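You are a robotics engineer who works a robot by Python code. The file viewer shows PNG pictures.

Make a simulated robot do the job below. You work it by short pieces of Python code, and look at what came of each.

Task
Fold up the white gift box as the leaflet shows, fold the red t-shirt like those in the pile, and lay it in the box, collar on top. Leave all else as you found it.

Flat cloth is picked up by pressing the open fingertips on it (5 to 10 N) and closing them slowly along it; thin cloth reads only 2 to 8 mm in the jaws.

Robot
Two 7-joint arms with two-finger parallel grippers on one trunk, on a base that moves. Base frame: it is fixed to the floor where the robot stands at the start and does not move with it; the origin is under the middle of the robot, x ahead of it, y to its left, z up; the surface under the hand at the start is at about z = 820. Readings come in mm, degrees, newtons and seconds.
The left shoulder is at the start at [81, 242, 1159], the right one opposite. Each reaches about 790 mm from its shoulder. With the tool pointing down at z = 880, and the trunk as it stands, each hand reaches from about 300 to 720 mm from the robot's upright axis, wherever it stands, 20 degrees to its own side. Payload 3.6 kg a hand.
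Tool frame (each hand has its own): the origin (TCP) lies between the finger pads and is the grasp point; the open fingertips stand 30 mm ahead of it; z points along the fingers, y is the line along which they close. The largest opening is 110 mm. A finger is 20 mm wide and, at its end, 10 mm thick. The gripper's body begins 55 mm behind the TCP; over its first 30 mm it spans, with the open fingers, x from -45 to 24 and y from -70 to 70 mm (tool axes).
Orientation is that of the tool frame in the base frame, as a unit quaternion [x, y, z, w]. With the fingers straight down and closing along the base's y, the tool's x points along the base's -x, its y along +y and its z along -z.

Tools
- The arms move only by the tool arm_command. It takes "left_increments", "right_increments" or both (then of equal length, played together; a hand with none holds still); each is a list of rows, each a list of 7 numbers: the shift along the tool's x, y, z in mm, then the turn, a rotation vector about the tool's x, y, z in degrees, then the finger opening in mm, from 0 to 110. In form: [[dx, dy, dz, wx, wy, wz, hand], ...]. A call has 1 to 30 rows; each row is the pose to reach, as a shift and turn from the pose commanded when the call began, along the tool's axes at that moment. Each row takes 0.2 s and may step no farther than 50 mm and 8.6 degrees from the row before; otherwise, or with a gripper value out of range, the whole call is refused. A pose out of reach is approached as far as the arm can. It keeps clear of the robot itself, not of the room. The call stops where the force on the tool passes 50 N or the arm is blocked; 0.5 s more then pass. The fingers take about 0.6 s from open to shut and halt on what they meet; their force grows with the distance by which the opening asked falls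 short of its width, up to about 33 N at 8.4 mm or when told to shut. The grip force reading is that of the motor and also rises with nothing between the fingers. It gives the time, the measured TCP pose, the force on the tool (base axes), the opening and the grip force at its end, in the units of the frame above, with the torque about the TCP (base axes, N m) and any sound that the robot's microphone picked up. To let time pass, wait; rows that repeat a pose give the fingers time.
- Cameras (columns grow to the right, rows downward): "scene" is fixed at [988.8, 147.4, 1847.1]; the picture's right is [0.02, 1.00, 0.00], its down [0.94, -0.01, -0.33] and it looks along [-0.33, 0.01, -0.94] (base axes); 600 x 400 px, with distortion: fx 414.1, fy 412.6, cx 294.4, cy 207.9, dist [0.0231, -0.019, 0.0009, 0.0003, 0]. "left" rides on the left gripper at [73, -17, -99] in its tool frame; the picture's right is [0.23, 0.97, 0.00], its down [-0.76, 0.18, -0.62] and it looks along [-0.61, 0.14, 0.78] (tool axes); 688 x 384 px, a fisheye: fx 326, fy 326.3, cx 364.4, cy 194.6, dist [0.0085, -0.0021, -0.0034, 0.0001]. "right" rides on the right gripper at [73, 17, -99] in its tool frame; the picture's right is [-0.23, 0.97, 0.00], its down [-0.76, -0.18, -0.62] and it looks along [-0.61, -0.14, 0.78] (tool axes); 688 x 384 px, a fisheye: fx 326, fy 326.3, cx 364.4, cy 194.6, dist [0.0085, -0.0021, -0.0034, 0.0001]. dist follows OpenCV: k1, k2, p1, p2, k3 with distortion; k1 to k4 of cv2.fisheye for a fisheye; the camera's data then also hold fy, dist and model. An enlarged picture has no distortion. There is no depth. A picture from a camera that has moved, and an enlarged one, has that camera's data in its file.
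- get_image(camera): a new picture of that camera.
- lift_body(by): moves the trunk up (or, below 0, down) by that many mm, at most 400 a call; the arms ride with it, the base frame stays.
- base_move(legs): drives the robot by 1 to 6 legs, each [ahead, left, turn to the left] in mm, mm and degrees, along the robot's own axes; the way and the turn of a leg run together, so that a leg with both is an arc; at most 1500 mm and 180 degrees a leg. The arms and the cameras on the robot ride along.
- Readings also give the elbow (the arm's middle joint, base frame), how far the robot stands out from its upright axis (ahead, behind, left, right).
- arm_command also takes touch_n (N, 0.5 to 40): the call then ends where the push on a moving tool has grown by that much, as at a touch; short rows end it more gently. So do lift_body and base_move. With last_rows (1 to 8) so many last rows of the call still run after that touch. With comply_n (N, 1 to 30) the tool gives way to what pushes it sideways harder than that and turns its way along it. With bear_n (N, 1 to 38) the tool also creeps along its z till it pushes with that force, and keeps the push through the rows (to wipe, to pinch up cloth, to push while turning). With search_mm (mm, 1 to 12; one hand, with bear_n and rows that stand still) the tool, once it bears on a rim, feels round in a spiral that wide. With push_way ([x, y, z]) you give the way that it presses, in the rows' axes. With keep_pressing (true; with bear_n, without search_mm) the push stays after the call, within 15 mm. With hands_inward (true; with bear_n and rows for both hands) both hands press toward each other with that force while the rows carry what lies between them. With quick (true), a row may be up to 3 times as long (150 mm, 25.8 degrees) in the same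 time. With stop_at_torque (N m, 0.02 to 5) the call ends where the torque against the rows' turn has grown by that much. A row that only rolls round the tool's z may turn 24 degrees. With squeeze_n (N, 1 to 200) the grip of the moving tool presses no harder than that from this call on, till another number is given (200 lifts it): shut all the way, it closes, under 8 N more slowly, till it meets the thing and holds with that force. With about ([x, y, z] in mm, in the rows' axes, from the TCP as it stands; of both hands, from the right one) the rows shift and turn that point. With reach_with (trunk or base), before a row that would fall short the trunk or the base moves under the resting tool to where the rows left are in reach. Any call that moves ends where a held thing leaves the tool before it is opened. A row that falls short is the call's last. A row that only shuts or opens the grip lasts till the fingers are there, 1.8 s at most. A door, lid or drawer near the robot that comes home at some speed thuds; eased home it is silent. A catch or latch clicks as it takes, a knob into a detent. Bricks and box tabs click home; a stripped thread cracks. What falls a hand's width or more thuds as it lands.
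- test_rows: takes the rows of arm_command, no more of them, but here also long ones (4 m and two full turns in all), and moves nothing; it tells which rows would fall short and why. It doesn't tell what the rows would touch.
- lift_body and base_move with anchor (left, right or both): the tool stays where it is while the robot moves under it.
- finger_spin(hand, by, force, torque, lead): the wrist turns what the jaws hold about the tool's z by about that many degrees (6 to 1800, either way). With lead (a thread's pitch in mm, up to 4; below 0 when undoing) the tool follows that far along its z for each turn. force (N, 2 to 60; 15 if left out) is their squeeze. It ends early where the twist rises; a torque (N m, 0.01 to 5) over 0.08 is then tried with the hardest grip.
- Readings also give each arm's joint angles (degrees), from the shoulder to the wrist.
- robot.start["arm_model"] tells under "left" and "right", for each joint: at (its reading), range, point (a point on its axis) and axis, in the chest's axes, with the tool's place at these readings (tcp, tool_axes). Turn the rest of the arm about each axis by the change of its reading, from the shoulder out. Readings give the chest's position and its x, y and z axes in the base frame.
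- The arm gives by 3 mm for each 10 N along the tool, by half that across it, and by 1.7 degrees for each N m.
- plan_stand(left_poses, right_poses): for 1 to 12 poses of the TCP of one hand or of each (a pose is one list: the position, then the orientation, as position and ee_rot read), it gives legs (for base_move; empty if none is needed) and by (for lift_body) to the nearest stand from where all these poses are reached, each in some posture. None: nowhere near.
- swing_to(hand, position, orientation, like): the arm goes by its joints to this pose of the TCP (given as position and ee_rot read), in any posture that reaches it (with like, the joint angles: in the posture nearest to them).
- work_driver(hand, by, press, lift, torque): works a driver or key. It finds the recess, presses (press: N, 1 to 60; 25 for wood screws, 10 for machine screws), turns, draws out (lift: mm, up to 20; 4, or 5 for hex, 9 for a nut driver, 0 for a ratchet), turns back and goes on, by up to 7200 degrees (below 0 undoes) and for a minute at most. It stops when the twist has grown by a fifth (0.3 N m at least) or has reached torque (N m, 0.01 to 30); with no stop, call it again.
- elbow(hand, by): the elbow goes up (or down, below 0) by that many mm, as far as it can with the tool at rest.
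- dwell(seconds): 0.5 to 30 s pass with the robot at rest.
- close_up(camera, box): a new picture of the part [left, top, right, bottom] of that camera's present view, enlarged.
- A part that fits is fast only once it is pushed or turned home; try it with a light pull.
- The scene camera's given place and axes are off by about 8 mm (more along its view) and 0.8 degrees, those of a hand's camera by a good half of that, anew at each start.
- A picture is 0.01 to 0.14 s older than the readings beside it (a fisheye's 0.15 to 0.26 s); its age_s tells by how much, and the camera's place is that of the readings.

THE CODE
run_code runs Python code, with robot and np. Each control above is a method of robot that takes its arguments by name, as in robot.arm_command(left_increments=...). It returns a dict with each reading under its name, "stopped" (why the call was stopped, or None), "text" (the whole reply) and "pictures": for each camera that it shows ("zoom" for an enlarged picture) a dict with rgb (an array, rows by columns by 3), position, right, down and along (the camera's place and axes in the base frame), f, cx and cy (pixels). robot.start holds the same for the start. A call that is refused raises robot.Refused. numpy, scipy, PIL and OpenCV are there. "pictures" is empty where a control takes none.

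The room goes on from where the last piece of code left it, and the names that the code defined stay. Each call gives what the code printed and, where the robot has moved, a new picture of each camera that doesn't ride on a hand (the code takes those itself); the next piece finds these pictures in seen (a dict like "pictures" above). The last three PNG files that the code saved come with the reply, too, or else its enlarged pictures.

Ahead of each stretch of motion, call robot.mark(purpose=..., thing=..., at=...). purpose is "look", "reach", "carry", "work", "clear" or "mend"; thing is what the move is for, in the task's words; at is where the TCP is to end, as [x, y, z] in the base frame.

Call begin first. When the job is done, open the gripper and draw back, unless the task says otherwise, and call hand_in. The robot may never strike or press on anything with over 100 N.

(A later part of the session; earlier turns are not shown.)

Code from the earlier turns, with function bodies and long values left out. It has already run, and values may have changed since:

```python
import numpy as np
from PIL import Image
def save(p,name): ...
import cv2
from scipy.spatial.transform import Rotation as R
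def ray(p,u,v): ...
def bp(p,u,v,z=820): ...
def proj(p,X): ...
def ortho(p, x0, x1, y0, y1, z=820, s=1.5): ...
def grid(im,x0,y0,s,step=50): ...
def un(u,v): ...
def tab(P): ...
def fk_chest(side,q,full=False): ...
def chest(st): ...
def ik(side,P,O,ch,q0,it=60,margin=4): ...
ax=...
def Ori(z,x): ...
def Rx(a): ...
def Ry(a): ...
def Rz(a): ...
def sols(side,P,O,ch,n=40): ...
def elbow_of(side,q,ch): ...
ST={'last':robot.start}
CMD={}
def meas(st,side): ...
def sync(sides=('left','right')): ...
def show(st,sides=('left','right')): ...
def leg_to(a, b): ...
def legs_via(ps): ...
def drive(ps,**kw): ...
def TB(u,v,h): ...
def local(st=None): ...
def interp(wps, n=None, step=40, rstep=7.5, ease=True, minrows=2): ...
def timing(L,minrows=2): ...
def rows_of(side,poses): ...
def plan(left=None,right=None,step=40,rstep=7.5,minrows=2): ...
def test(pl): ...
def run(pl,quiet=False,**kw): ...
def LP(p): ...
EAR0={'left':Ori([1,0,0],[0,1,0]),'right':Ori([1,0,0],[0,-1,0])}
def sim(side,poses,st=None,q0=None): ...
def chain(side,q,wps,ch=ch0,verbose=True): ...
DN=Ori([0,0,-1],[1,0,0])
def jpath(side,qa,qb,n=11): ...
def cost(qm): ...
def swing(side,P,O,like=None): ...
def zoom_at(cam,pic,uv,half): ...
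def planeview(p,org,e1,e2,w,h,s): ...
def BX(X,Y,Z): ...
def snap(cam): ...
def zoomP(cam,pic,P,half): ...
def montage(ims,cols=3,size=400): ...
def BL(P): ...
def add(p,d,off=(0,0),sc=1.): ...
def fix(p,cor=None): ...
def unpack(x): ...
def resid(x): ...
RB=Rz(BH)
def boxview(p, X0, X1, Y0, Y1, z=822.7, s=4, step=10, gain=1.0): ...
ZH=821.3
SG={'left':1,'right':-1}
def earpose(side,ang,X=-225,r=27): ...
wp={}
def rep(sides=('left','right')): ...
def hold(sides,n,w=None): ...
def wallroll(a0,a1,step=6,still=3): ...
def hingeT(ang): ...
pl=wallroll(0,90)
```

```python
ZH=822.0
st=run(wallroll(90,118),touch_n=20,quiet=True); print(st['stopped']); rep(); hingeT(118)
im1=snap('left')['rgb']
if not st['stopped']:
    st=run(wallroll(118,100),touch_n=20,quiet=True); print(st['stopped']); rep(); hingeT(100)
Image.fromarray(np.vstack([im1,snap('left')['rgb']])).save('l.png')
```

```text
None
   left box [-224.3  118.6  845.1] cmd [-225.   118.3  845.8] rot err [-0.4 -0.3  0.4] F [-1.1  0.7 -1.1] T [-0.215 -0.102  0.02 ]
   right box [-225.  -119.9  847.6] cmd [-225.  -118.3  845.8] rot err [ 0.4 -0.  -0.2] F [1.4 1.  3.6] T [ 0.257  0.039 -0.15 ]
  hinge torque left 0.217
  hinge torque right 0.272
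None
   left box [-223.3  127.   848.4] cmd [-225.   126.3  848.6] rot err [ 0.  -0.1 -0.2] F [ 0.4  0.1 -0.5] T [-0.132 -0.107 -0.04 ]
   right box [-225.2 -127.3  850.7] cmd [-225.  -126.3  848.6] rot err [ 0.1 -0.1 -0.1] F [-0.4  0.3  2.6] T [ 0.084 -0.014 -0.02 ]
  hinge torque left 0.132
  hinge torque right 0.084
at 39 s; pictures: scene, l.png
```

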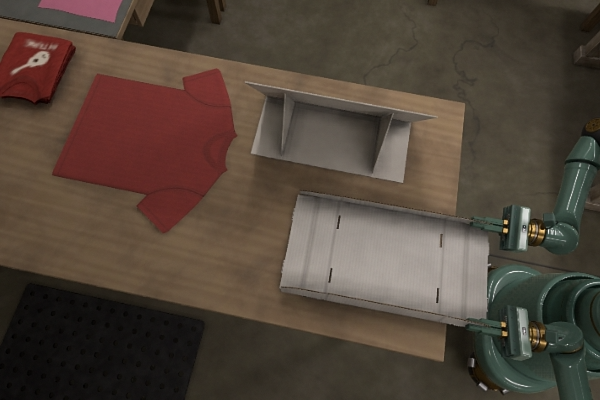

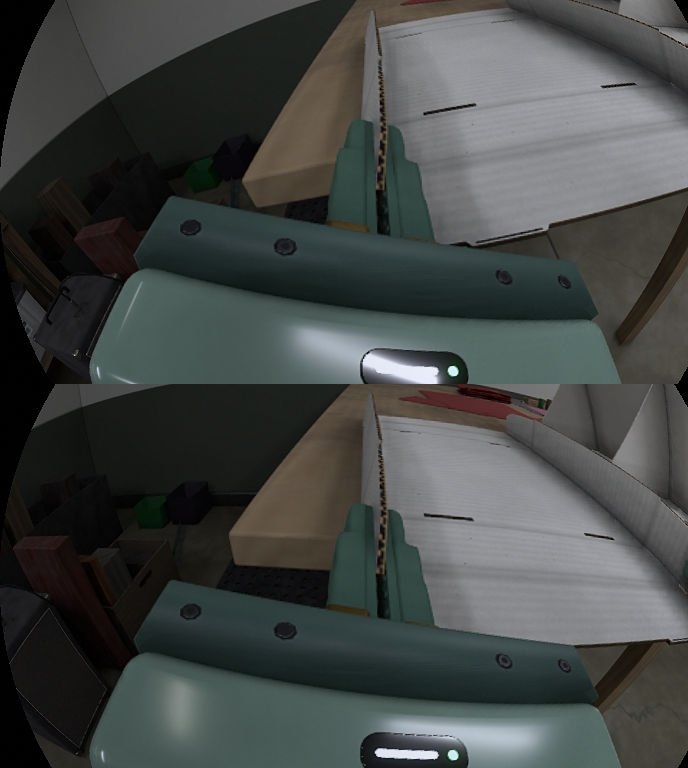

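```python
st=run(wallroll(100,126,still=2),touch_n=20,quiet=True); print(st['stopped']); rep(); hingeT(126)
if not st['stopped']:
    st=run(wallroll(126,90,step=7.5),quiet=True); print(st['stopped']); rep(); hingeT(90)
Image.fromarray(np.vstack([snap('left')['rgb'],snap('right')['rgb']])).save('l.png')
```

```text
None
   left box [-225.2  115.1  845. ] cmd [-225.   115.1  843.8] rot err [-0.4 -0.2  0.2] F [-0.5 -1.1  0.4] T [-0.264 -0.112 -0.06 ]
   right box [-225.6 -115.5  845. ] cmd [-225.  -115.1  843.8] rot err [ 0.3 -0.2 -0.3] F [0.1 0.  0.6] T [ 0.219 -0.08   0.05 ]
  hinge torque left 0.244
  hinge torque right 0.228
None
   left box [-226.   131.9  848.8] cmd [-225.  131.  849.] rot err [-0.2 -0.   0.1] F [-0.4  1.   0.3] T [-0.033  0.065  0.03 ]
   right box [-225.  -131.2  849.4] cmd [-225. -131.  849.] rot err [-0.  -0.2 -0.2] F [ 0.  -0.7  1.8] T [ 0.017 -0.037 -0.06 ]
  hinge torque left 0.06
  hinge torque right 0.036
at 42 s; pictures: scene, l.png
```

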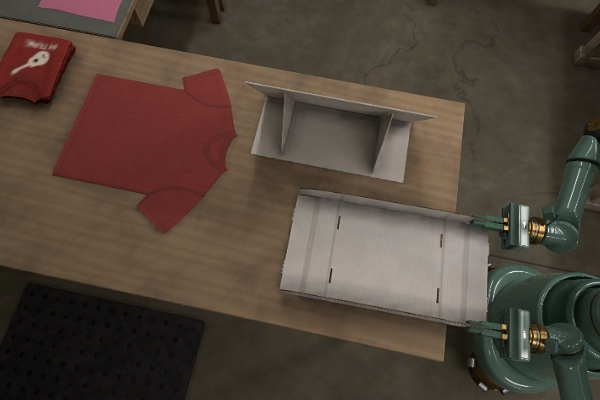

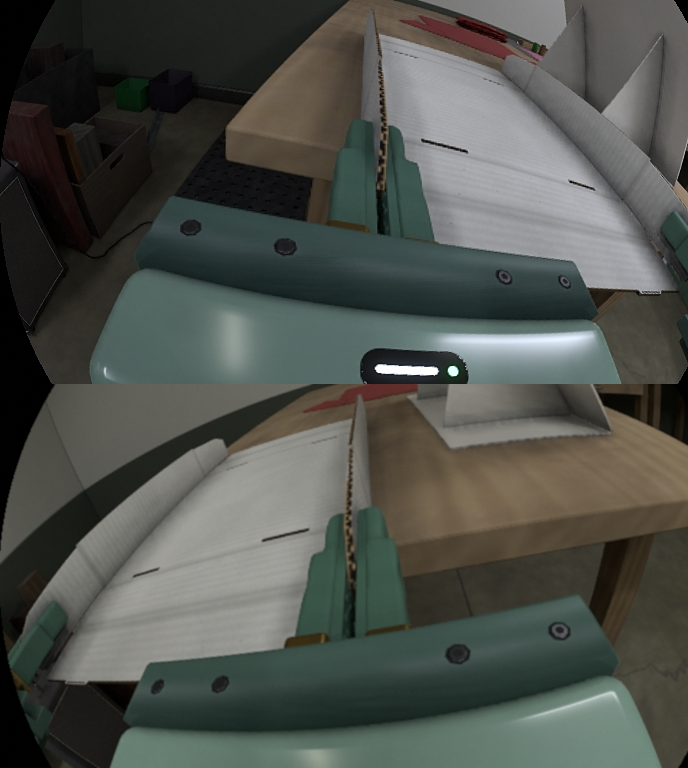

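```python
st=run(hold(SG,3,30),quiet=True); rep()
Lp=snap('left'); Rp=snap('right')
def wall_outline(side,a,ear=(0,0)):
    # 3D outline of side wall with ears; a = wall angle, ear=(near,far) ear angles
    sg=SG[side]; out=[]
    Rw=Rx(sg*a)
    def T(p): q=Rw@np.array(p,float); return BX(q[0],sg*131+q[1],821.4+q[2])
    out.append(np.array([T([-134.5,0,0]),T([-134.5,sg*52.5,0]),T([134.5,sg*52.5,0]),T([134.5,0,0])]))
    for e,sx in zip(ear,(-1,1)):
        c,s_=np.cos(np.radians(e)),np.sin(np.radians(e))
        out.append(np.array([T([sx*(134.5+l*c),sg*h,l*s_]) for l,h in [(0,50.5),(84.7,45),(109.5,35),(109.5,7.3),(105.5,3),(0,3)]]))
    return out
def draw(p,lines,col=(255,0,0),im=None,gain=1.3,sc=1):
    q=fix(p)
    if im is None:
        im=np.clip(p['rgb']*gain,0,255).astype(np.uint8)
        if sc!=1: im=cv2.resize(im,None,fx=sc,fy=sc,interpolation=cv2.INTER_CUBIC)
    for ln in lines:
        pts=np.vstack([np.linspace(a,b,8) for a,b in zip(ln[:-1],ln[1:])]); uv=(proj(q,pts)+.5)*sc-.5
        cv2.polylines(im,[np.round(uv*8).astype(np.int32)],False,col,1,cv2.LINE_AA,3)
    return im
ims=[]
for s,pic in (('left',Lp),('right',Rp)):
    z=zoomP(s,pic,BX(-150,SG[s]*131,860),85)
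    im=draw(z,wall_outline(s,90)); im=draw(z,wall_outline(s,80),(0,160,255),im); ims.append(im)
Image.fromarray(np.hstack(ims)).save('z1.png')
```

```text
left box [-226.3  131.6  848.9] cmd [-225.  131.  849.] rot err [-0.2  0.   0.1] F [-0.3  0.5  0.2] T [-0.01  -0.002  0.02 ]
   right box [-224.6 -131.1  849.6] cmd [-225. -131.  849.] rot err [ 0.  -0.1 -0.2] F [0.1 0.1 0.4] T [-0.008 -0.012  0.02 ]
at 43 s; pictures: scene, z1.png
```

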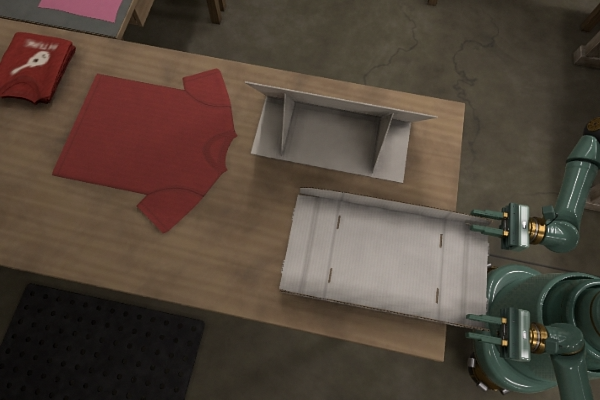

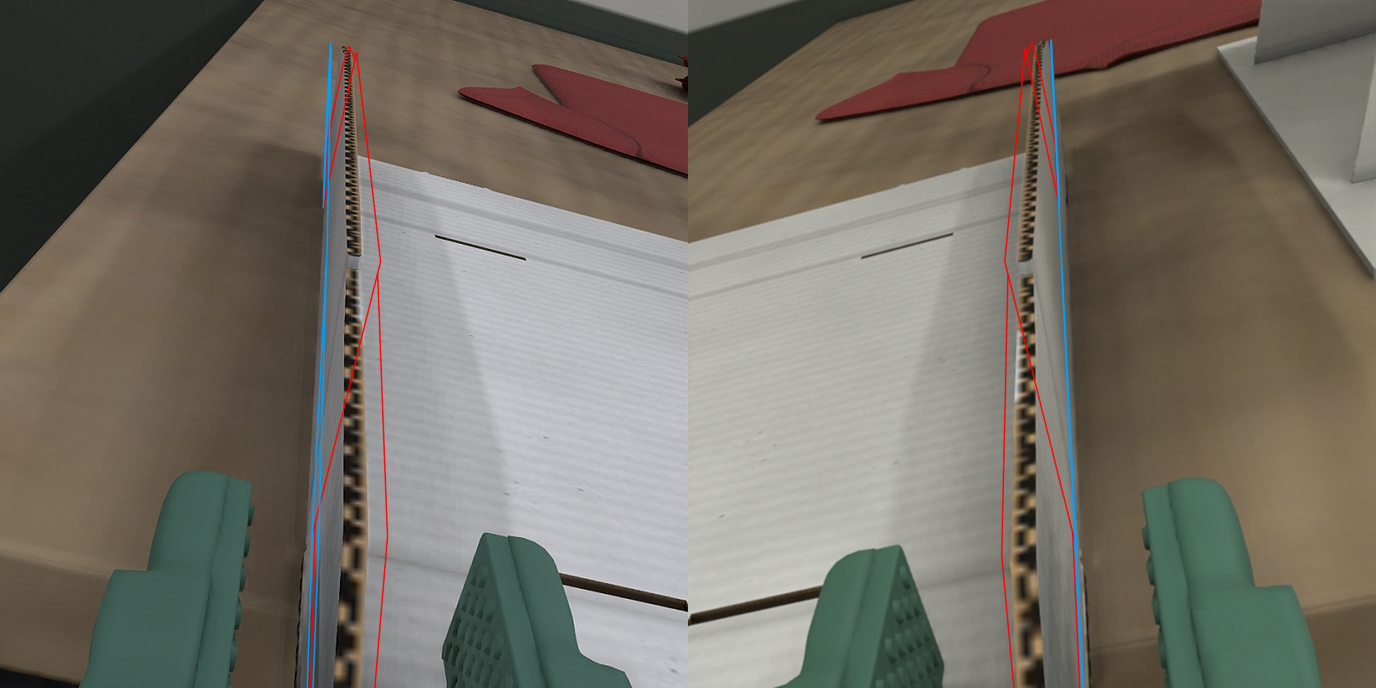

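```python
def eardown(side,e,g=46,z=863.):
    sg=SG[side]; Rr=Rz(sg*e); p=np.array([-134.5,sg*131,0])+Rr@np.array([-g,0,0])
    return BX(p[0],p[1],z),RB@Rr@DN
wp={s:[(BX(-203,SG[s]*132,859),RB@Ry(45)@Rx(SG[s]*90)@EAR0[s],30),(*eardown(s,0),30)] for s in SG}
plA=plan(left=wp['left'],right=wp['right'])
def earturn(e0,e1,step=8,still=0,w=0):
    n=int(np.ceil(abs(e1-e0)/step)); A=list(np.linspace(e0,e1,n+1)[1:])+[e1]*still
    return {s:[(*eardown(s,a),w) for a in A] for s in SG}
def cat(*pls): return {s:sum([p[s] for p in pls],[]) for s in pls[0]}
test(cat(plA,earturn(0,130)))
```

```text
30 rows: every row is in reach
at 43 s; pictures: scene
```

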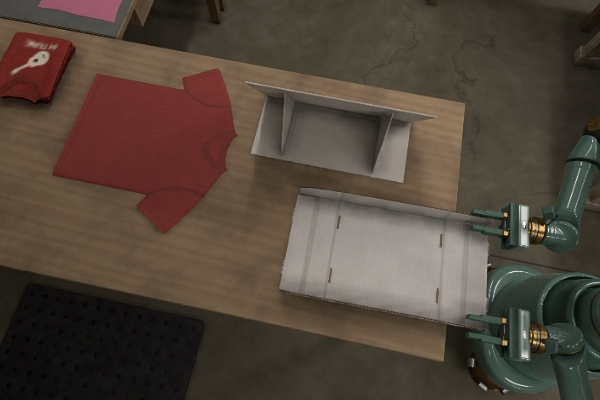

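```python
robot.mark(purpose='reach',thing='white gift box (ears)',at=eardown('left',0)[0].round().tolist())
st=run(plA); rep()
ims=[]
for s in SG:
    pic=snap(s); z=zoomP(s,pic,BX(-150,SG[s]*131,845),85); ims.append(draw(z,wall_outline(s,85.5)))
Image.fromarray(np.hstack(ims)).save('z1.png')
```

```text
t 46.5 stopped: None | base [911.3, 1072.1, -101.5]
  left [939.1, 544.6, 863.2] F [0.0, 0.2, 1.0] T [0.03, -0.01, 0.0] w 30.2 g 0.0 q [69, 27, -67, 94, 106, -123, -78]
  right [679.2, 595.1, 864.3] F [-1.0, -2.1, -0.1] T [0.0, 0.02, 0.03] w 30.0 g 0.0 q [63, 25, -58, 94, 106, -132, -77]
  >> left joints allow a turn about the tool's z of: [100.0, -260.0]
  >> right joints allow a turn about the tool's z of: [260.0, -100.0]
   left box [-180.1  132.7  863.2] cmd [-180.5  131.   863. ] rot err [ 0.1  0.2 -0. ] F [-0.2 -0.   1. ] T [0.004 0.031 0.   ]
   right box [-180.6 -132.   864.3] cmd [-180.5 -131.   863. ] rot err [-0.2 -0.1 -0.1] F [ 2.3 -0.6 -0.1] T [-0.02  -0.004  0.03 ]
at 46 s; pictures: scene, z1.png
```

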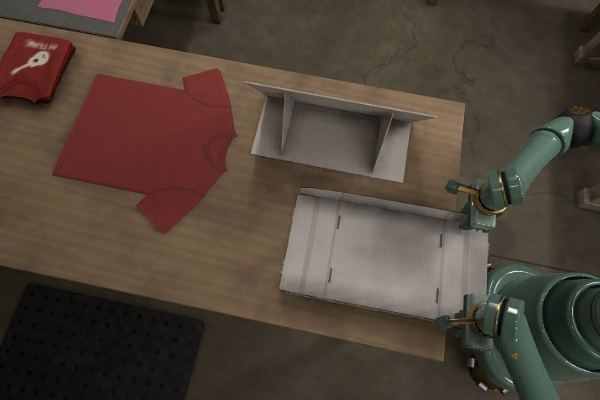

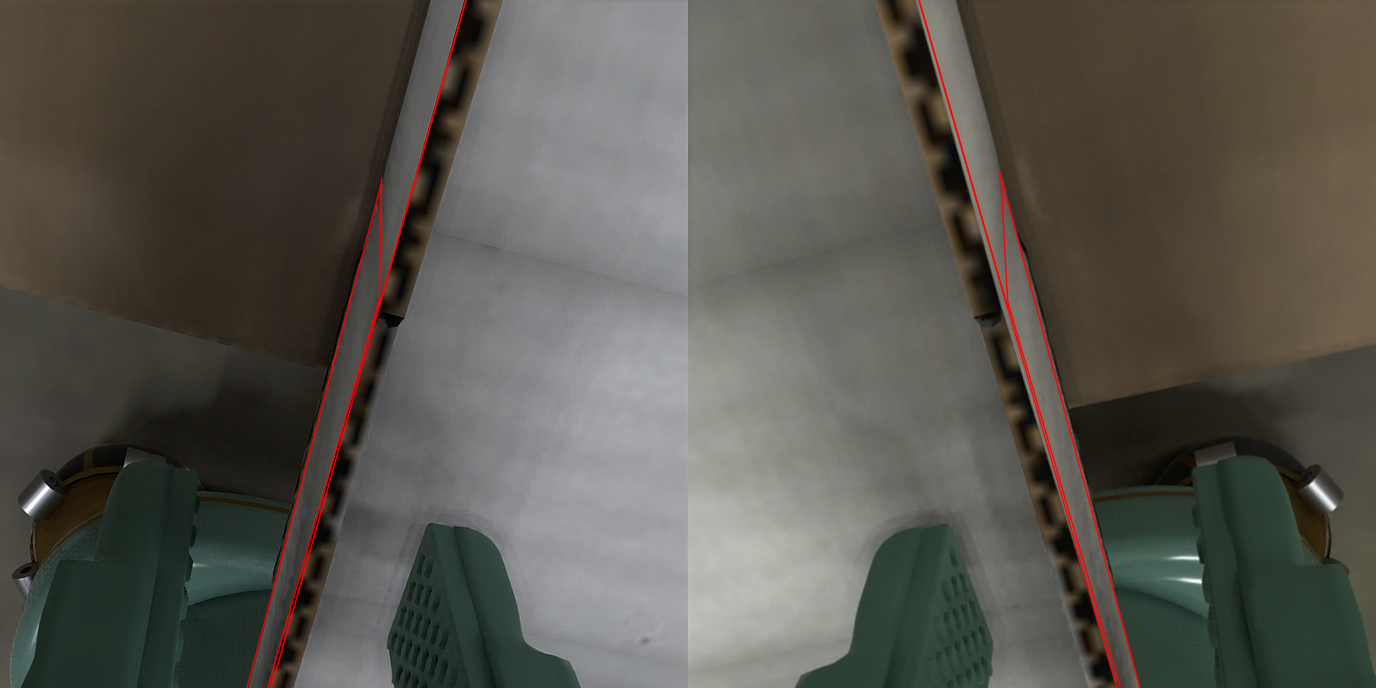

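```python
robot.mark(purpose='work',thing='white gift box (ears)',at=eardown('left',88)[0].round().tolist())
st=run(hold(SG,2,0),quiet=True); rep()
st=run(earturn(0,130,step=7,still=2),touch_n=25); rep()
im1=snap('left')['rgb']; im2=snap('right')['rgb']; Image.fromarray(np.vstack([im1,im2])).save('l.png')
```

```text
left box [-179.7  132.4  863.7] cmd [-180.5  131.   863. ] rot err [-0.2  0.3 -0.2] F [-0.  -0.4 -0.9] T [-0.092  0.003 -0.02 ]
   right box [-180.6 -131.6  864.4] cmd [-180.5 -131.   863. ] rot err [ 0. -0. -0.] F [-0.6  0.5  0.8] T [0.081 0.056 0.04 ]
t 51.9 stopped: None | base [911.3, 1072.1, -101.5]
  left [890.0, 475.3, 864.3] F [-0.5, 0.6, 2.3] T [-0.04, 0.0, -0.02] w 1.7 g 32.4 q [81, 15, -78, 66, 106, -108, 36]
  right [699.1, 512.7, 863.9] F [0.6, 0.2, 1.2] T [-0.03, -0.05, 0.05] w 1.9 g 32.8 q [76, 14, -66, 66, 101, -117, 35]
  >> left joints allow a turn about the tool's z of: [210.0, -140.0]
  >> right joints allow a turn about the tool's z of: [140.0, -210.0]
   left box [-102.7   97.6  864.3] cmd [-104.9   95.8  863. ] rot err [ 0.2 -0.2  0.4] F [-0.5 -0.6  2.3] T [ 0.008 -0.039 -0.02 ]
   right box [-103.5  -97.   863.9] cmd [-104.9  -95.8  863. ] rot err [ 0.1 -0.1 -0.1] F [-0.3  0.6  1.2] T [ 0.055 -0.02   0.05 ]
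at 52 s; pictures: scene, l.png
```

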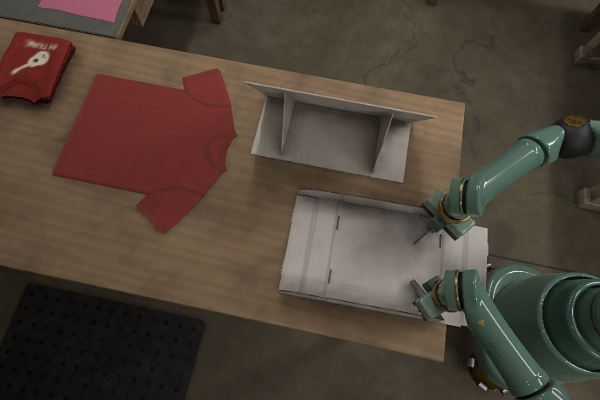

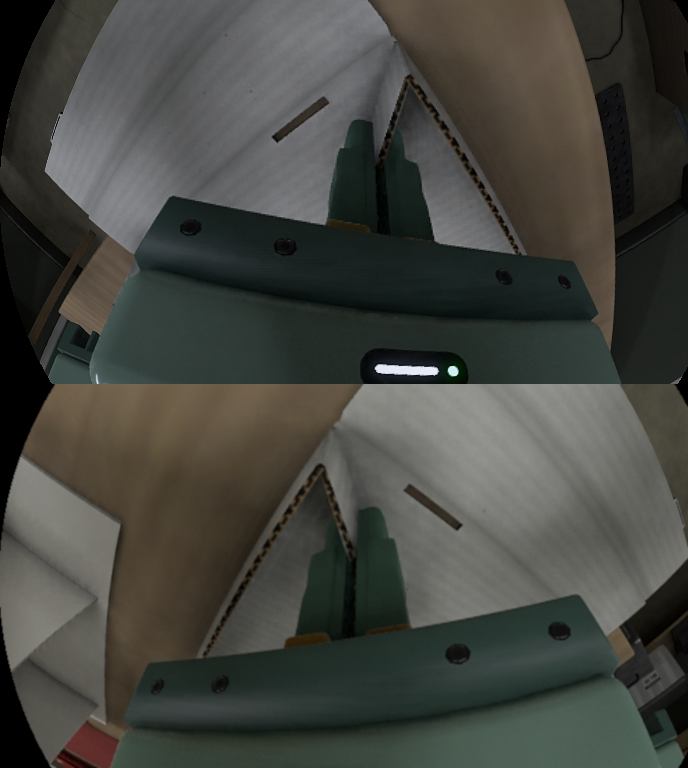

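```python
pl=cat(earturn(130,90,step=8),{s:[(*eardown(s,90),w) for w in (28,28)] for s in SG})
st=run(pl); rep()
ims=[]
for s in SG:
    pic=snap(s); z=zoomP(s,pic,BX(-135,SG[s]*100,850),85); ims.append(draw(z,wall_outline(s,87,(90,0))))
Image.fromarray(np.hstack(ims)).save('z1.png')
def sceneZ(P,half=60):
    sp=snap('scene'); u,v=proj(fix(sp),P)[0]
    b=[int(max(0,u-half*1.5)),int(max(0,v-half)),int(min(600,u+half*1.5)),int(min(400,v+half))]
    z=robot.close_up(camera='scene',box=b)['pictures']['zoom']; z['cam']='scene'; z['pose']=None; return z
z=sceneZ(BX(-100,0,840),65); Image.fromarray(draw(z,wall_outline('left',87,(90,0))+wall_outline('right',87,(90,0)),sc=2)).save('z2.png')
```

```text
t 53.6 stopped: None | base [911.3, 1072.1, -101.5]
  left [886.5, 507.5, 863.9] F [1.0, 0.2, 0.0] T [0.0, 0.03, 0.0] w 28.0 g 0.1 q [79, 17, -76, 76, 105, -112, 4]
  right [717.1, 542.5, 864.2] F [-0.2, 0.3, 0.3] T [0.04, 0.0, -0.01] w 28.1 g 0.0 q [73, 16, -66, 76, 102, -121, 3]
  >> left joints allow a turn about the tool's z of: [180.0, -170.0]
  >> right joints allow a turn about the tool's z of: [170.0, -180.0]
   left box [-133.7   88.1  863.9] cmd [-134.5   85.   863. ] rot err [0.1 0.  0.3] F [-0.4  0.9  0. ] T [-0.029 -0.006  0.   ]
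   right box [-136.1  -84.9  864.2] cmd [-134.5  -85.   863. ] rot err [ 0.  -0.1 -0. ] F [-0.3 -0.3  0.3] T [-0.008  0.039 -0.01 ]
at 54 s; pictures: scene, z1.png, z2.png
```

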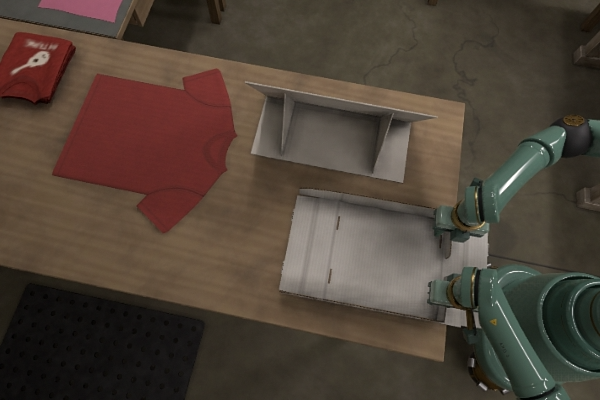

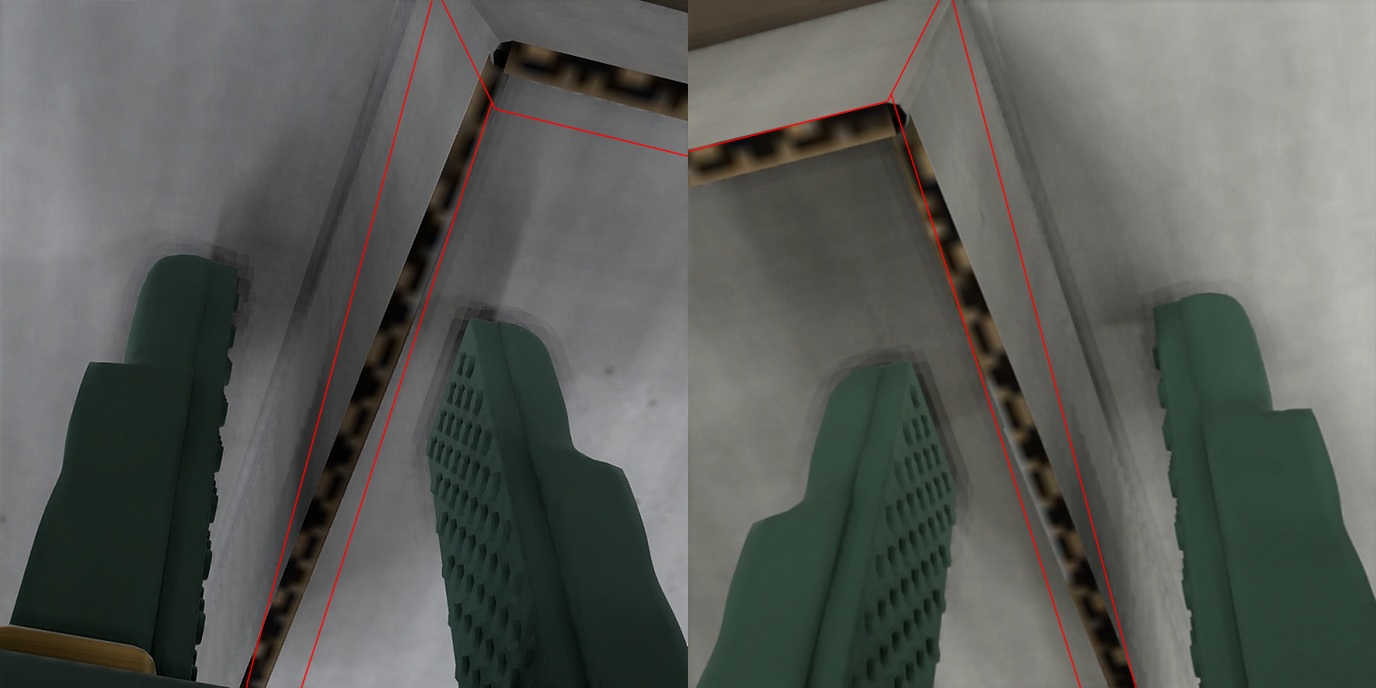

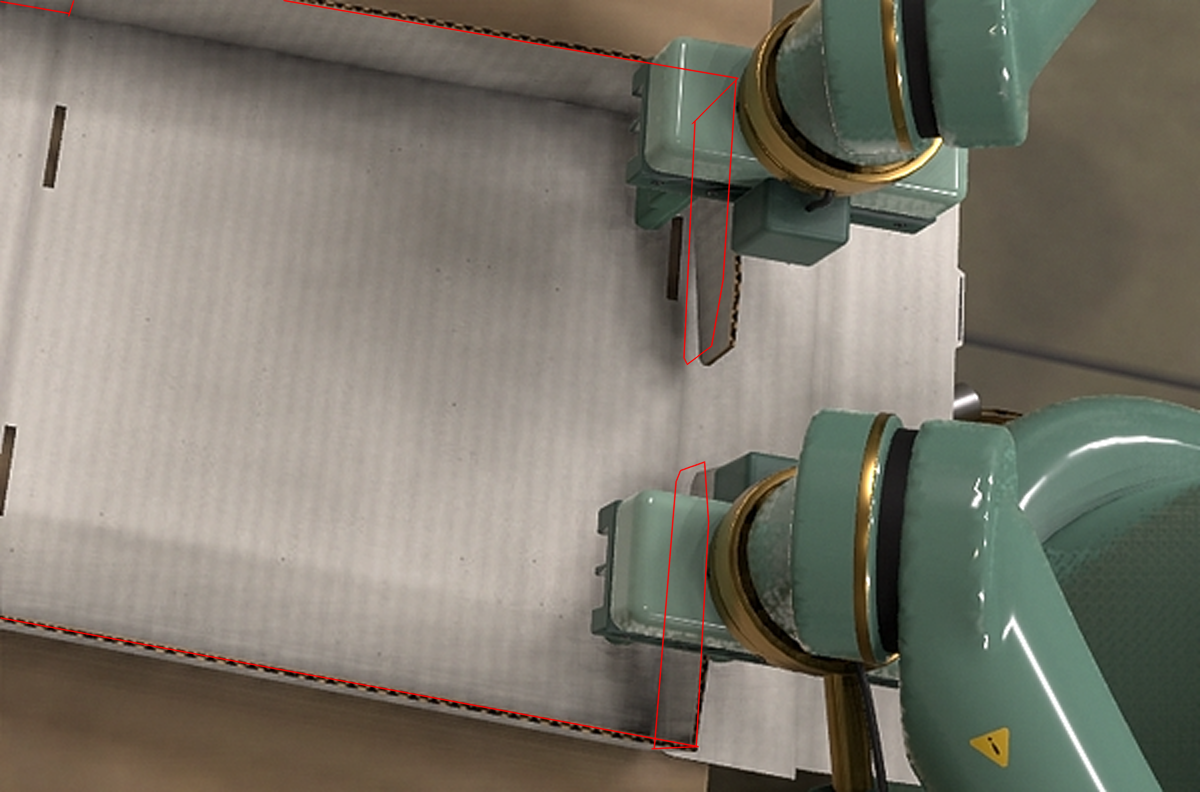

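```python
import matplotlib; matplotlib.use('Agg'); import matplotlib.pyplot as plt
def dirv(a): return np.array([-np.cos(np.radians(a)),np.sin(np.radians(a))])
def shape(al,g2,g3):
    H2=53*dirv(al); H3=H2+6.5*dirv(al+g2); return H2,H3,al+g2+g3
def fingers(T,th,w):
    zt=np.array([np.cos(np.radians(th)),-np.sin(np.radians(th))]); n=np.array([np.sin(np.radians(th)),np.cos(np.radians(th))])
    prof=[(30,0),(30,7),(27,10),(15,10),(15,14),(-55,17),(-55,0),(30,0)]
    return [np.array([T+a*zt+sg*(w/2+b)*n for a,b in prof]) for sg in (1,-1)]+[np.array([T+a*zt+b*n for a,b in [(-55,70),(-55,-70),(-110,-75),(-110,75),(-55,70)]])]
def tcp_for(al,g2,g3,d,th,w):
    H2,H3,be=shape(al,g2,g3); nrm=dirv(be-90); c=H3+d*dirv(be)
    F=fingers(np.zeros(2),th,w)[0][:4]; k=np.argmin(F@nrm); tip=(F[0]+F[2])/2 if be-th<100 else F[0]
    T=c+1.5*nrm-tip; T=T+nrm*((c+1.5*nrm-T-F[k])@nrm); return T
W=38
KEY=[(0,0,0,30,32),(15,7,6,30,32),(30,14,12,30,32),(45,18,15,30,32),(60,18,15,30,34),(75,18,15,30,38),(90,18,15,30,44),(90,28,23,30,52),(90,37,31,29,60),(90,50,33,28,66),(90,62,33,28,70),(90,76,33,30,76),(90,90,33,34,83),(90,90,44,40,90)]
fig,ax=plt.subplots(3,5,figsize=(16,10)); TK=[]
for a,k in zip(ax.ravel(),KEY):
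    al,g2,g3,d,th=k; T=tcp_for(*k,W); TK.append((T,th)); H2,H3,be=shape(al,g2,g3)
    a.plot(*np.array([[60,0],[0,0],H2,H3,H3+53*dirv(be)]).T,'k',lw=2); a.plot([3.5,3.5],[3,50],'b')
    Fs=fingers(T,th,W)
    for F in Fs: a.plot(*F.T,'g')
    a.set_aspect('equal'); a.set_xlim(-170,70); a.set_ylim(-70,150); a.set_title(str(k)); print(k,T.round(1),'rear tip',Fs[1][0].round(1),'front',Fs[0][0].round(1))
plt.tight_layout(); plt.savefig('p.png',dpi=75)
```

```text
Traceback (most recent call last):
  File "code37", line 2, in <module>
    import matplotlib; matplotlib.use('Agg'); import matplotlib.pyplot as plt
    ^^^^^^^^^^^^^^^^^
ModuleNotFoundError: No module named 'matplotlib'
at 54 s; pictures: none, as the robot has not moved
```

```python
def dirv(a): return np.array([-np.cos(np.radians(a)),np.sin(np.radians(a))])
def shape(al,g2,g3):
    H2=53*dirv(al); H3=H2+6.5*dirv(al+g2); return H2,H3,al+g2+g3
def fingers(T,th,w):
    zt=np.array([np.cos(np.radians(th)),-np.sin(np.radians(th))]); n=np.array([np.sin(np.radians(th)),np.cos(np.radians(th))])
    prof=[(30,0),(30,7),(27,10),(15,10),(15,14),(-55,17),(-55,0),(30,0)]
    return [np.array([T+a*zt+sg*(w/2+b)*n for a,b in prof]) for sg in (1,-1)]+[np.array([T+a*zt+b*n for a,b in [(-55,70),(-55,-70),(-110,-75),(-110,75),(-55,70)]])]
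def tcp_for(al,g2,g3,d,th,w):
    H2,H3,be=shape(al,g2,g3); nrm=dirv(be-90); c=H3+d*dirv(be)
    F=fingers(np.zeros(2),th,w)[0][:4]; k=np.argmin(F@nrm); u=np.clip((be-th-60)/50,0,1); tip=F[2]*(1-u)+F[0]*u
    T=c+1.5*nrm-tip; T=T+nrm*((c+1.5*nrm-T-F[k])@nrm); return T
W=38
KEY=[(0,0,0,30,32),(15,7,6,30,32),(30,14,12,30,32),(45,18,15,30,32),(60,18,15,30,34),(75,18,15,30,38),(90,18,15,30,44),(90,28,23,30,52),(90,37,31,29,60),(90,50,33,27,66),(90,62,33,27,70),(90,76,33,29,76),(90,90,33,34,83),(90,90,44,40,90)]
TK=[]; ims=[]
for k in KEY:
    al,g2,g3,d,th=k; T=tcp_for(*k,W); TK.append((T,th)); H2,H3,be=shape(al,g2,g3)
    im=np.full((330,330,3),255,np.uint8); px=lambda A:np.round((np.array(A)*[1,-1]+[160,150])*1.5).astype(np.int32)
    cv2.polylines(im,[px([[60,0],[0,0],H2,H3,H3+53*dirv(be)])],False,(0,0,0),3); cv2.polylines(im,[px([[3.5,3],[3.5,50]])],False,(0,0,255),2)
    Fs=fingers(T,th,W)
    for F in Fs: cv2.polylines(im,[px(F)],False,(0,140,0),1)
    ims.append(im); print(k,T.round(1),'rear tip',Fs[1][0].round(1),'front',Fs[0][0].round(1))
montage(ims,5,270).save('p.png')
```

```text
(0, 0, 0, 30, 32) [-127.8  -18.1] rear tip [-112.4  -50.2] front [-92.3 -17.9]
(15, 7, 6, 30, 32) [-123.1   17.9] rear tip [-107.7  -14.1] front [-87.6  18.1]
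(30, 14, 12, 30, 32) [-106.9   44.8] rear tip [-91.5  12.8] front [-71.3  45. ]
(45, 18, 15, 30, 32) [-86.5  62. ] rear tip [-71.1  30. ] front [-51.   62.2]
(60, 18, 15, 30, 34) [-67.4  73.4] rear tip [-53.2  40.9] front [-31.9  72.4]
(75, 18, 15, 30, 38) [-45.7  83. ] rear tip [-33.8  49.5] front [-10.4  79.5]
(90, 18, 15, 30, 44) [-22.3  87.7] rear tip [-13.9  53.1] front [12.5 80.5]
(90, 28, 23, 30, 52) [-11.4  88.2] rear tip [-7.9 52.8] front [22.1 76.2]
(90, 37, 31, 29, 60) [-3.3 86.1] rear tip [-4.8 50.6] front [28.1 69.6]
(90, 50, 33, 27, 66) [ 1.5 81.6] rear tip [-3.6 46.4] front [31.1 61.9]
(90, 62, 33, 27, 70) [ 4.7 76.9] rear tip [-2.9 42.2] front [32.8 55.2]
(90, 76, 33, 29, 76) [ 8.5 71.1] rear tip [-2.7 37.4] front [34.2 46.5]
(90, 90, 33, 34, 83) [13.3 63.2] rear tip [-1.9 31.1] front [35.8 35.7]
(90, 90, 44, 40, 90) [17.3 56.3] rear tip [-1.7 26.3] front [36.3 26.3]
at 54 s; pictures: p.png
```

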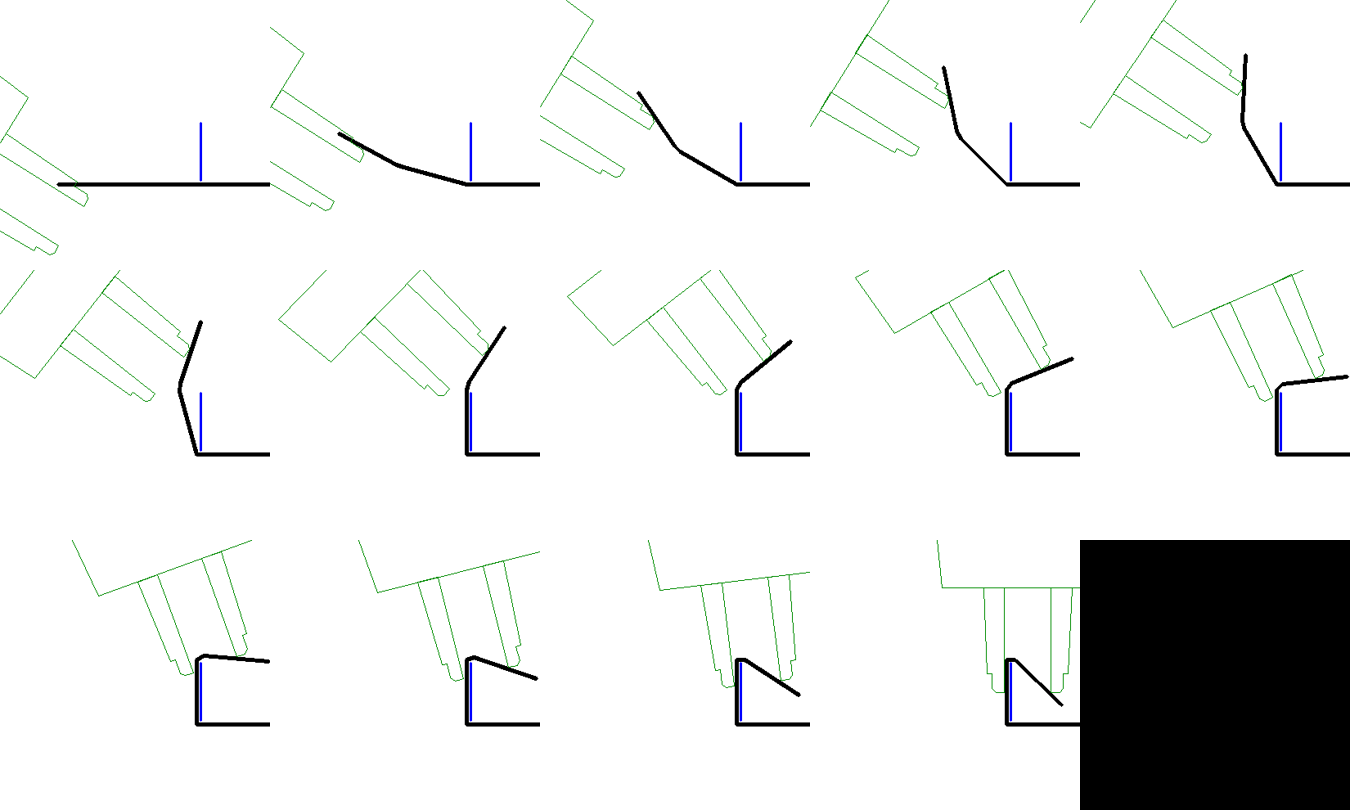

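```python
YW=-10
def wpose(T,th,Y=None,dx=0): return BX(-138+T[0]+dx,YW if Y is None else Y,821.4+T[1]),RB@Ry(th)@EAR0['right']
OH=RB@Rz(90)@DN
DX=-75
wl=[(BX(-134.5,85,925),OH,28),(BX(-100,68,928),OH,10),(BX(40+DX,45,890),OH,0)]
wr=[(BX(-134.5,-85,925),RB@Ry(90)@EAR0['right'],28),(BX(-255,-50,918),RB@Ry(62)@EAR0['right'],38),(BX(-330,-18,845),RB@Ry(40)@EAR0['right'],38),(*wpose((-128,-44),32,dx=DX),38)]
pr=plan(right=wr,step=32); n=len(pr['right'])
f,L=interp([tuple(CMD['left'])]+wl,step=32); ss=timing(L); pl_=[f(s) for s in ss]; pl_+= [pl_[-1]]*(n-len(pl_))
pl={'left':pl_,'right':pr['right']}; test(pl)
```

```text
13 rows: left hand would fall short: row 7, 8, 9, 10, 11, 12, 13 (row 7: the arm is stretched; short by 8.0 mm and 0.0 degrees; the last pose is in reach with the trunk moved by -150.0 mm; with reach_with the robot looks for a place from which the rows are in reach)
right hand would fall short: row 10, 11, 12, 13 (row 10: the arm would meet the robot's body; short by 29.0 mm and 6.0 degrees; the last pose is in reach with the trunk moved by 50.0 mm; with reach_with the robot looks for a place from which the rows are in reach)
at 54 s; pictures: scene
```

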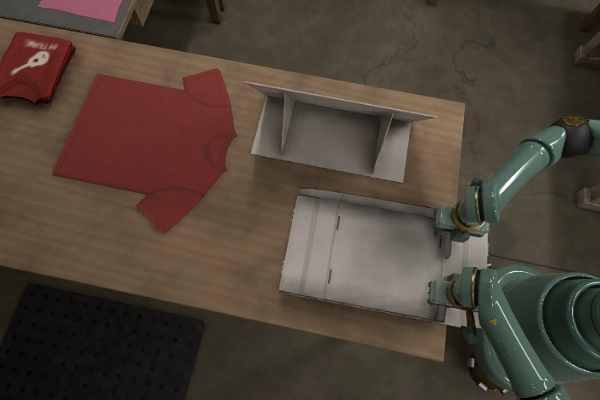

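```python
def t1(side,wps,other=None):
    kw={side+'_increments':rows_of(side,wps)}
    if other is not None:
        o_='left' if side=='right' else 'right'; kw[o_+'_increments']=rows_of(o_,other)
    return robot.test_rows(**kw)['text'][:150]
for DX in (0,-40,-70):
    for Y in (-10,-50,-90):
        for th in (32,42):
            wr=[(BX(-134.5,-85,925),RB@Ry(90)@EAR0['right'],28),(BX(-255,-70,918),RB@Ry(62)@EAR0['right'],38),(*wpose((-128,-44),th,Y,DX),38)]
            print(DX,Y,th,t1('right',wr))
for x in (-70,-50,-30,-10):
    for lean in (0,15,25):
        for Y in (50,90):
            print('hold',x,lean,Y,t1('left',[(BX(-134.5,85,925),OH,28),(BX(x,Y,853),RB@Ry(-lean)@DN,0)]))
```

```text
0 -10 32 every row is in reach
0 -10 42 every row is in reach
0 -50 32 every row is in reach
0 -50 42 every row is in reach
0 -90 32 every row is in reach
0 -90 42 every row is in reach
-40 -10 32 every row is in reach
-40 -10 42 every row is in reach
-40 -50 32 every row is in reach
-40 -50 42 every row is in reach
-40 -90 32 every row is in reach
-40 -90 42 every row is in reach
-70 -10 32 right hand would fall short: row 3 (row 3: the arm would meet the robot's body; short by 61.0 mm and 11.0 degrees; the last pose is in reach with the 
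-70 -10 42 right hand would fall short: row 3 (row 3: the arm would meet the robot's body; short by 34.0 mm and 4.0 degrees; the last pose is in reach with the t
-70 -50 32 every row is in reach
-70 -50 42 every row is in reach
-70 -90 32 every row is in reach
-70 -90 42 every row is in reach
hold -70 0 50 every row is in reach
hold -70 0 90 every row is in reach
hold -70 15 50 every row is in reach
hold -70 15 90 every row is in reach
hold -70 25 50 every row is in reach
hold -70 25 90 every row is in reach
hold -50 0 50 every row is in reach
hold -50 0 90 every row is in reach
hold -50 15 50 every row is in reach
hold -50 15 90 every row is in reach
hold -50 25 50 every row is in reach
hold -50 25 90 every row is in reach
hold -30 0 50 left hand would fall short: row 2 (row 2: the arm is stretched; short by 17.0 mm and 11.0 degrees; the last pose is in reach with the trunk moved by -
hold -30 0 90 left hand would fall short: row 2 (row 2: the arm is stretched; short by 4.0 mm and 2.0 degrees; the last pose is in reach with the trunk moved by -10
hold -30 15 50 every row is in reach
hold -30 15 90 every row is in reach
hold -30 25 50 every row is in reach
hold -30 25 90 every row is in reach
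hold -10 0 50 left hand would fall short: row 2 (row 2: the arm is stretched; short by 37.0 mm and 21.0 degrees; the last pose is in reach with the trunk moved by -
hold -10 0 90 left hand would fall short: row 2 (row 2: the arm is stretched; short by 25.0 mm and 16.0 degrees; the last pose is in reach with the trunk moved by -
hold -10 15 50 every row is in reach
hold -10 15 90 every row is in reach
hold -10 25 50 every row is in reach
hold -10 25 90 every row is in reach
at 54 s; pictures: scene
```

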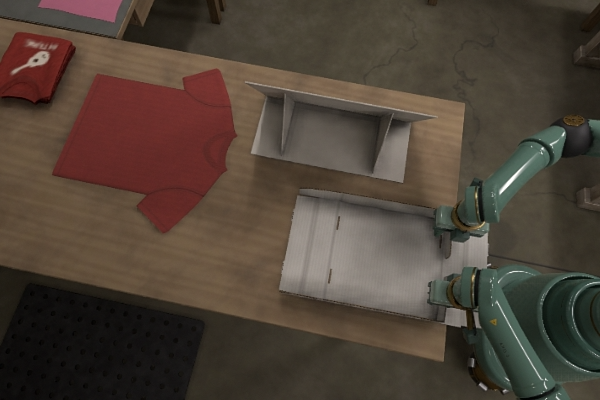

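```python
YW=-55; DX=-70
OHL=RB@Ry(-10)@Rz(90)@DN
wl=[(BX(-134.5,86,925),OH,28),(BX(-100,72,928),OH,10),(BX(25+DX,60,885),OHL,0)]
wr=[(BX(-134.5,-85,925),RB@Ry(90)@EAR0['right'],28),(BX(-255,-72,918),RB@Ry(62)@EAR0['right'],38),(BX(-326,-60,845),RB@Ry(40)@EAR0['right'],38),(*wpose((-128,-44),32,dx=DX),38)]
def plan2(left=None,right=None,step=32,rstep=7.5):
    # each hand at its own pace; the faster one waits
    out={}
    for s,w in (('left',left),('right',right)):
        if w is not None:
            f,L=interp([tuple(CMD[s])]+list(w),step=step,rstep=rstep); out[s]=[f(x) for x in timing(L)]
    n=max(len(v) for v in out.values())
    return {s:v+[v[-1]]*(n-len(v)) for s,v in out.items()}
pl=plan2(wl,wr); r=test(pl)
if 'every row' in r['text']:
    robot.mark(purpose='reach',thing='white gift box (end wall)',at=wpose((-128,-44),32)[0].round().tolist())
    st=run(pl); rep()
    x,y,h=st['robot x, y, heading']; t=np.array([x,y,0])+RB@np.array([70,0,0])
    st=drive([(t[0],t[1],h)]); rep()
    z=sceneZ(BX(-60,0,840),75); Image.fromarray(draw(z,wall_outline('left',86,(86,0))+wall_outline('right',87,(86,0)),sc=2)).save('z2.png')
    Image.fromarray(np.vstack([snap('left')['rgb'],snap('right')['rgb']])).save('l.png')
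```

```text
13 rows: right hand would fall short: row 10, 11, 12, 13 (row 10: the arm would meet the robot's body; short by 18.0 mm and 4.0 degrees; another posture of the arm reaches the last pose; with reach_with the robot looks for a place from which the rows are in reach)
at 54 s; pictures: scene
```

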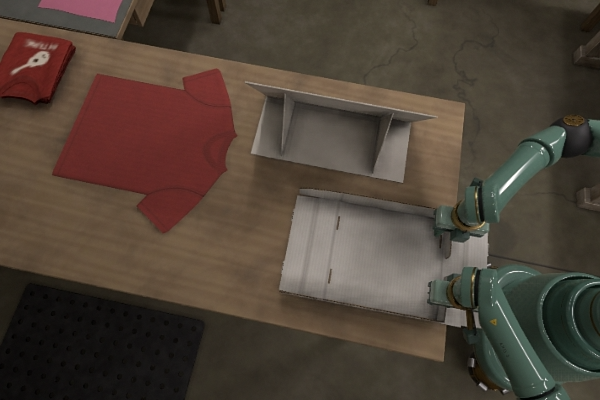

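```python
for DX,YW in [(-70,-70),(-60,-55),(-60,-70),(-50,-55),(-50,-70)]:
    wl=[(BX(-134.5,86,925),OH,28),(BX(-100,72,928),OH,10),(BX(20+DX,55,885),OHL,0),(BX(20+DX,55,845),OHL,0)]
    wr=[(BX(-134.5,-85,925),RB@Ry(90)@EAR0['right'],28),(BX(-245,-78,918),RB@Ry(66)@EAR0['right'],38),(BX(-312,YW-4,850),RB@Ry(48)@EAR0['right'],38),(*wpose((-128,-44),32,dx=DX),38)]+[(*wpose(T,th,dx=DX),38) for T,th in TK]
    pl=plan2(wl,wr); print(DX,YW,end=' '); test(pl)
```

```text
-70 -70 24 rows: right hand would fall short: row 12, 13, 14, 15 (row 12: the arm would meet the robot's body; short by 4.0 mm and 1.0 degrees; another posture of the arm reaches the last pose; with reach_with the robot looks for a place from which the rows are in reach)
-60 -55 24 rows: right hand would fall short: row 13, 14, 15, 16 (row 13: the arm would meet the robot's body; short by 33.0 mm and 0.0 degrees; another posture of the arm reaches the last pose; with reach_with the robot looks for a place from which the rows are in reach)
-60 -70 24 rows: right hand would fall short: row 13, 14, 15 (row 13: the arm would meet the robot's body; short by 24.0 mm and 0.0 degrees; another posture of the arm reaches the last pose; with reach_with the robot looks for a place from which the rows are in reach)
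-50 -55 24 rows: right hand would fall short: row 13, 14 (row 13: the arm would meet the robot's body; short by 17.0 mm and 0.0 degrees; another posture of the arm reaches the last pose; with reach_with the robot looks for a place from which the rows are in reach)
-50 -70 24 rows: every row is in reach
at 54 s; pictures: scene
```

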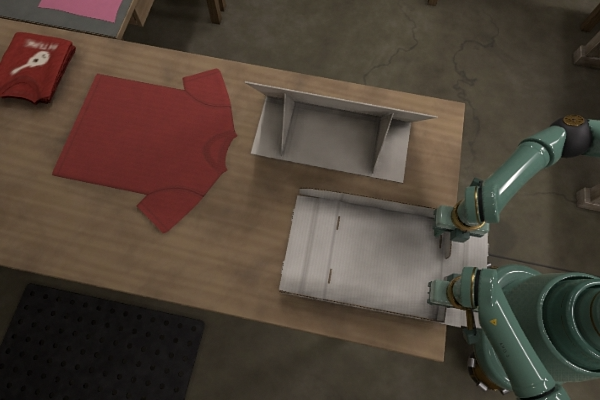

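```python
DX,YW=-45,-70
OHL=RB@Ry(-14)@Rz(90)@DN
wl=[(BX(-134.5,86,925),OH,28),(BX(-100,72,928),OH,10),(BX(25+DX,55,875),OHL,0)]
wr=[(BX(-134.5,-85,925),RB@Ry(90)@EAR0['right'],28),(BX(-245,-78,918),RB@Ry(66)@EAR0['right'],38),(BX(-310,YW-4,850),RB@Ry(48)@EAR0['right'],38),(*wpose((-128,-44),32,dx=DX),38)]
r0=test(plan2(wl+[(BX(25+DX,55,845),OHL,0)],wr+[(*wpose(T,th,dx=DX),38) for T,th in TK]))
pl=plan2(wl,wr); r=test(pl)
if 'every row' in r['text'] and 'every row' in r0['text']:
    robot.mark(purpose='reach',thing='white gift box (end wall)',at=wpose((-128,-44),32)[0].round().tolist())
    st=run(pl); rep()
    x,y,h=st['robot x, y, heading']; t=np.array([x,y,0])+RB@np.array([-DX,0,0])
    st=drive([(t[0],t[1],h)]); rep()
    z=sceneZ(BX(-60,0,840),75); Image.fromarray(draw(z,wall_outline('left',86,(86,0))+wall_outline('right',87,(86,0)),sc=2)).save('z2.png')
    Image.fromarray(np.vstack([snap('left')['rgb'],snap('right')['rgb']])).save('l.png')
```

```text
24 rows: every row is in reach
12 rows: every row is in reach
t 56.4 stopped: None | base [911.3, 1072.1, -101.5]
  left [832.3, 402.4, 876.3] F [0.6, 0.5, 0.4] T [0.0, 0.01, 0.0] w 0.0 g 25.9 q [84, 0, -73, 42, 86, -94, -20]
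  right [764.6, 713.1, 778.9] F [-0.1, 0.3, 0.4] T [0.01, -0.02, -0.01] w 37.9 g 0.1 q [55, 26, -110, 120, 21, -123, 58]
  >> left joints allow a turn about the tool's z of: [150.0, -190.0]
  >> right joints allow a turn about the tool's z of: [210.0, -280.0]
   left box [-20.3  54.7 876.3] cmd [-20.  55. 875.] rot err [0.  0.2 0.1] F [-0.6  0.5  0.4] T [-0.01  -0.002  0.   ]
   right box [-312.6  -70.4  778.9] cmd [-311.   -70.   777.4] rot err [ 0.2 -0.2 -0.1] F [-0.3 -0.2  0.4] T [ 0.018  0.014 -0.01 ]
[[44.99727971769453, 0.494790872544806, 0.0]]
t 57.7 stopped: None | base [904.4, 1025.6, -101.6]
  left [825.1, 360.1, 876.7] F [0.1, 0.5, 0.5] T [0.01, -0.01, -0.01] w 0.0 g 25.8 q [84, 0, -73, 42, 86, -94, -20]
  right [756.7, 670.1, 778.5] F [-0.4, 0.4, -0.2] T [0.0, -0.02, 0.03] w 37.9 g 0.1 q [55, 26, -110, 120, 21, -123, 58]
   left box [ 22.6  55.6 876.7] cmd [ 22.6  55.6 876.7] rot err [ 0.  0. -0.] F [-0.5  0.   0.5] T [ 0.008  0.012 -0.01 ]
   right box [-268.9  -70.1  778.5] cmd [-268.9  -70.1  778.5] rot err [0. 0. 0.] F [-0.3 -0.5 -0.2] T [0.02  0.004 0.03 ]
at 58 s; pictures: scene, z2.png, l.png
```

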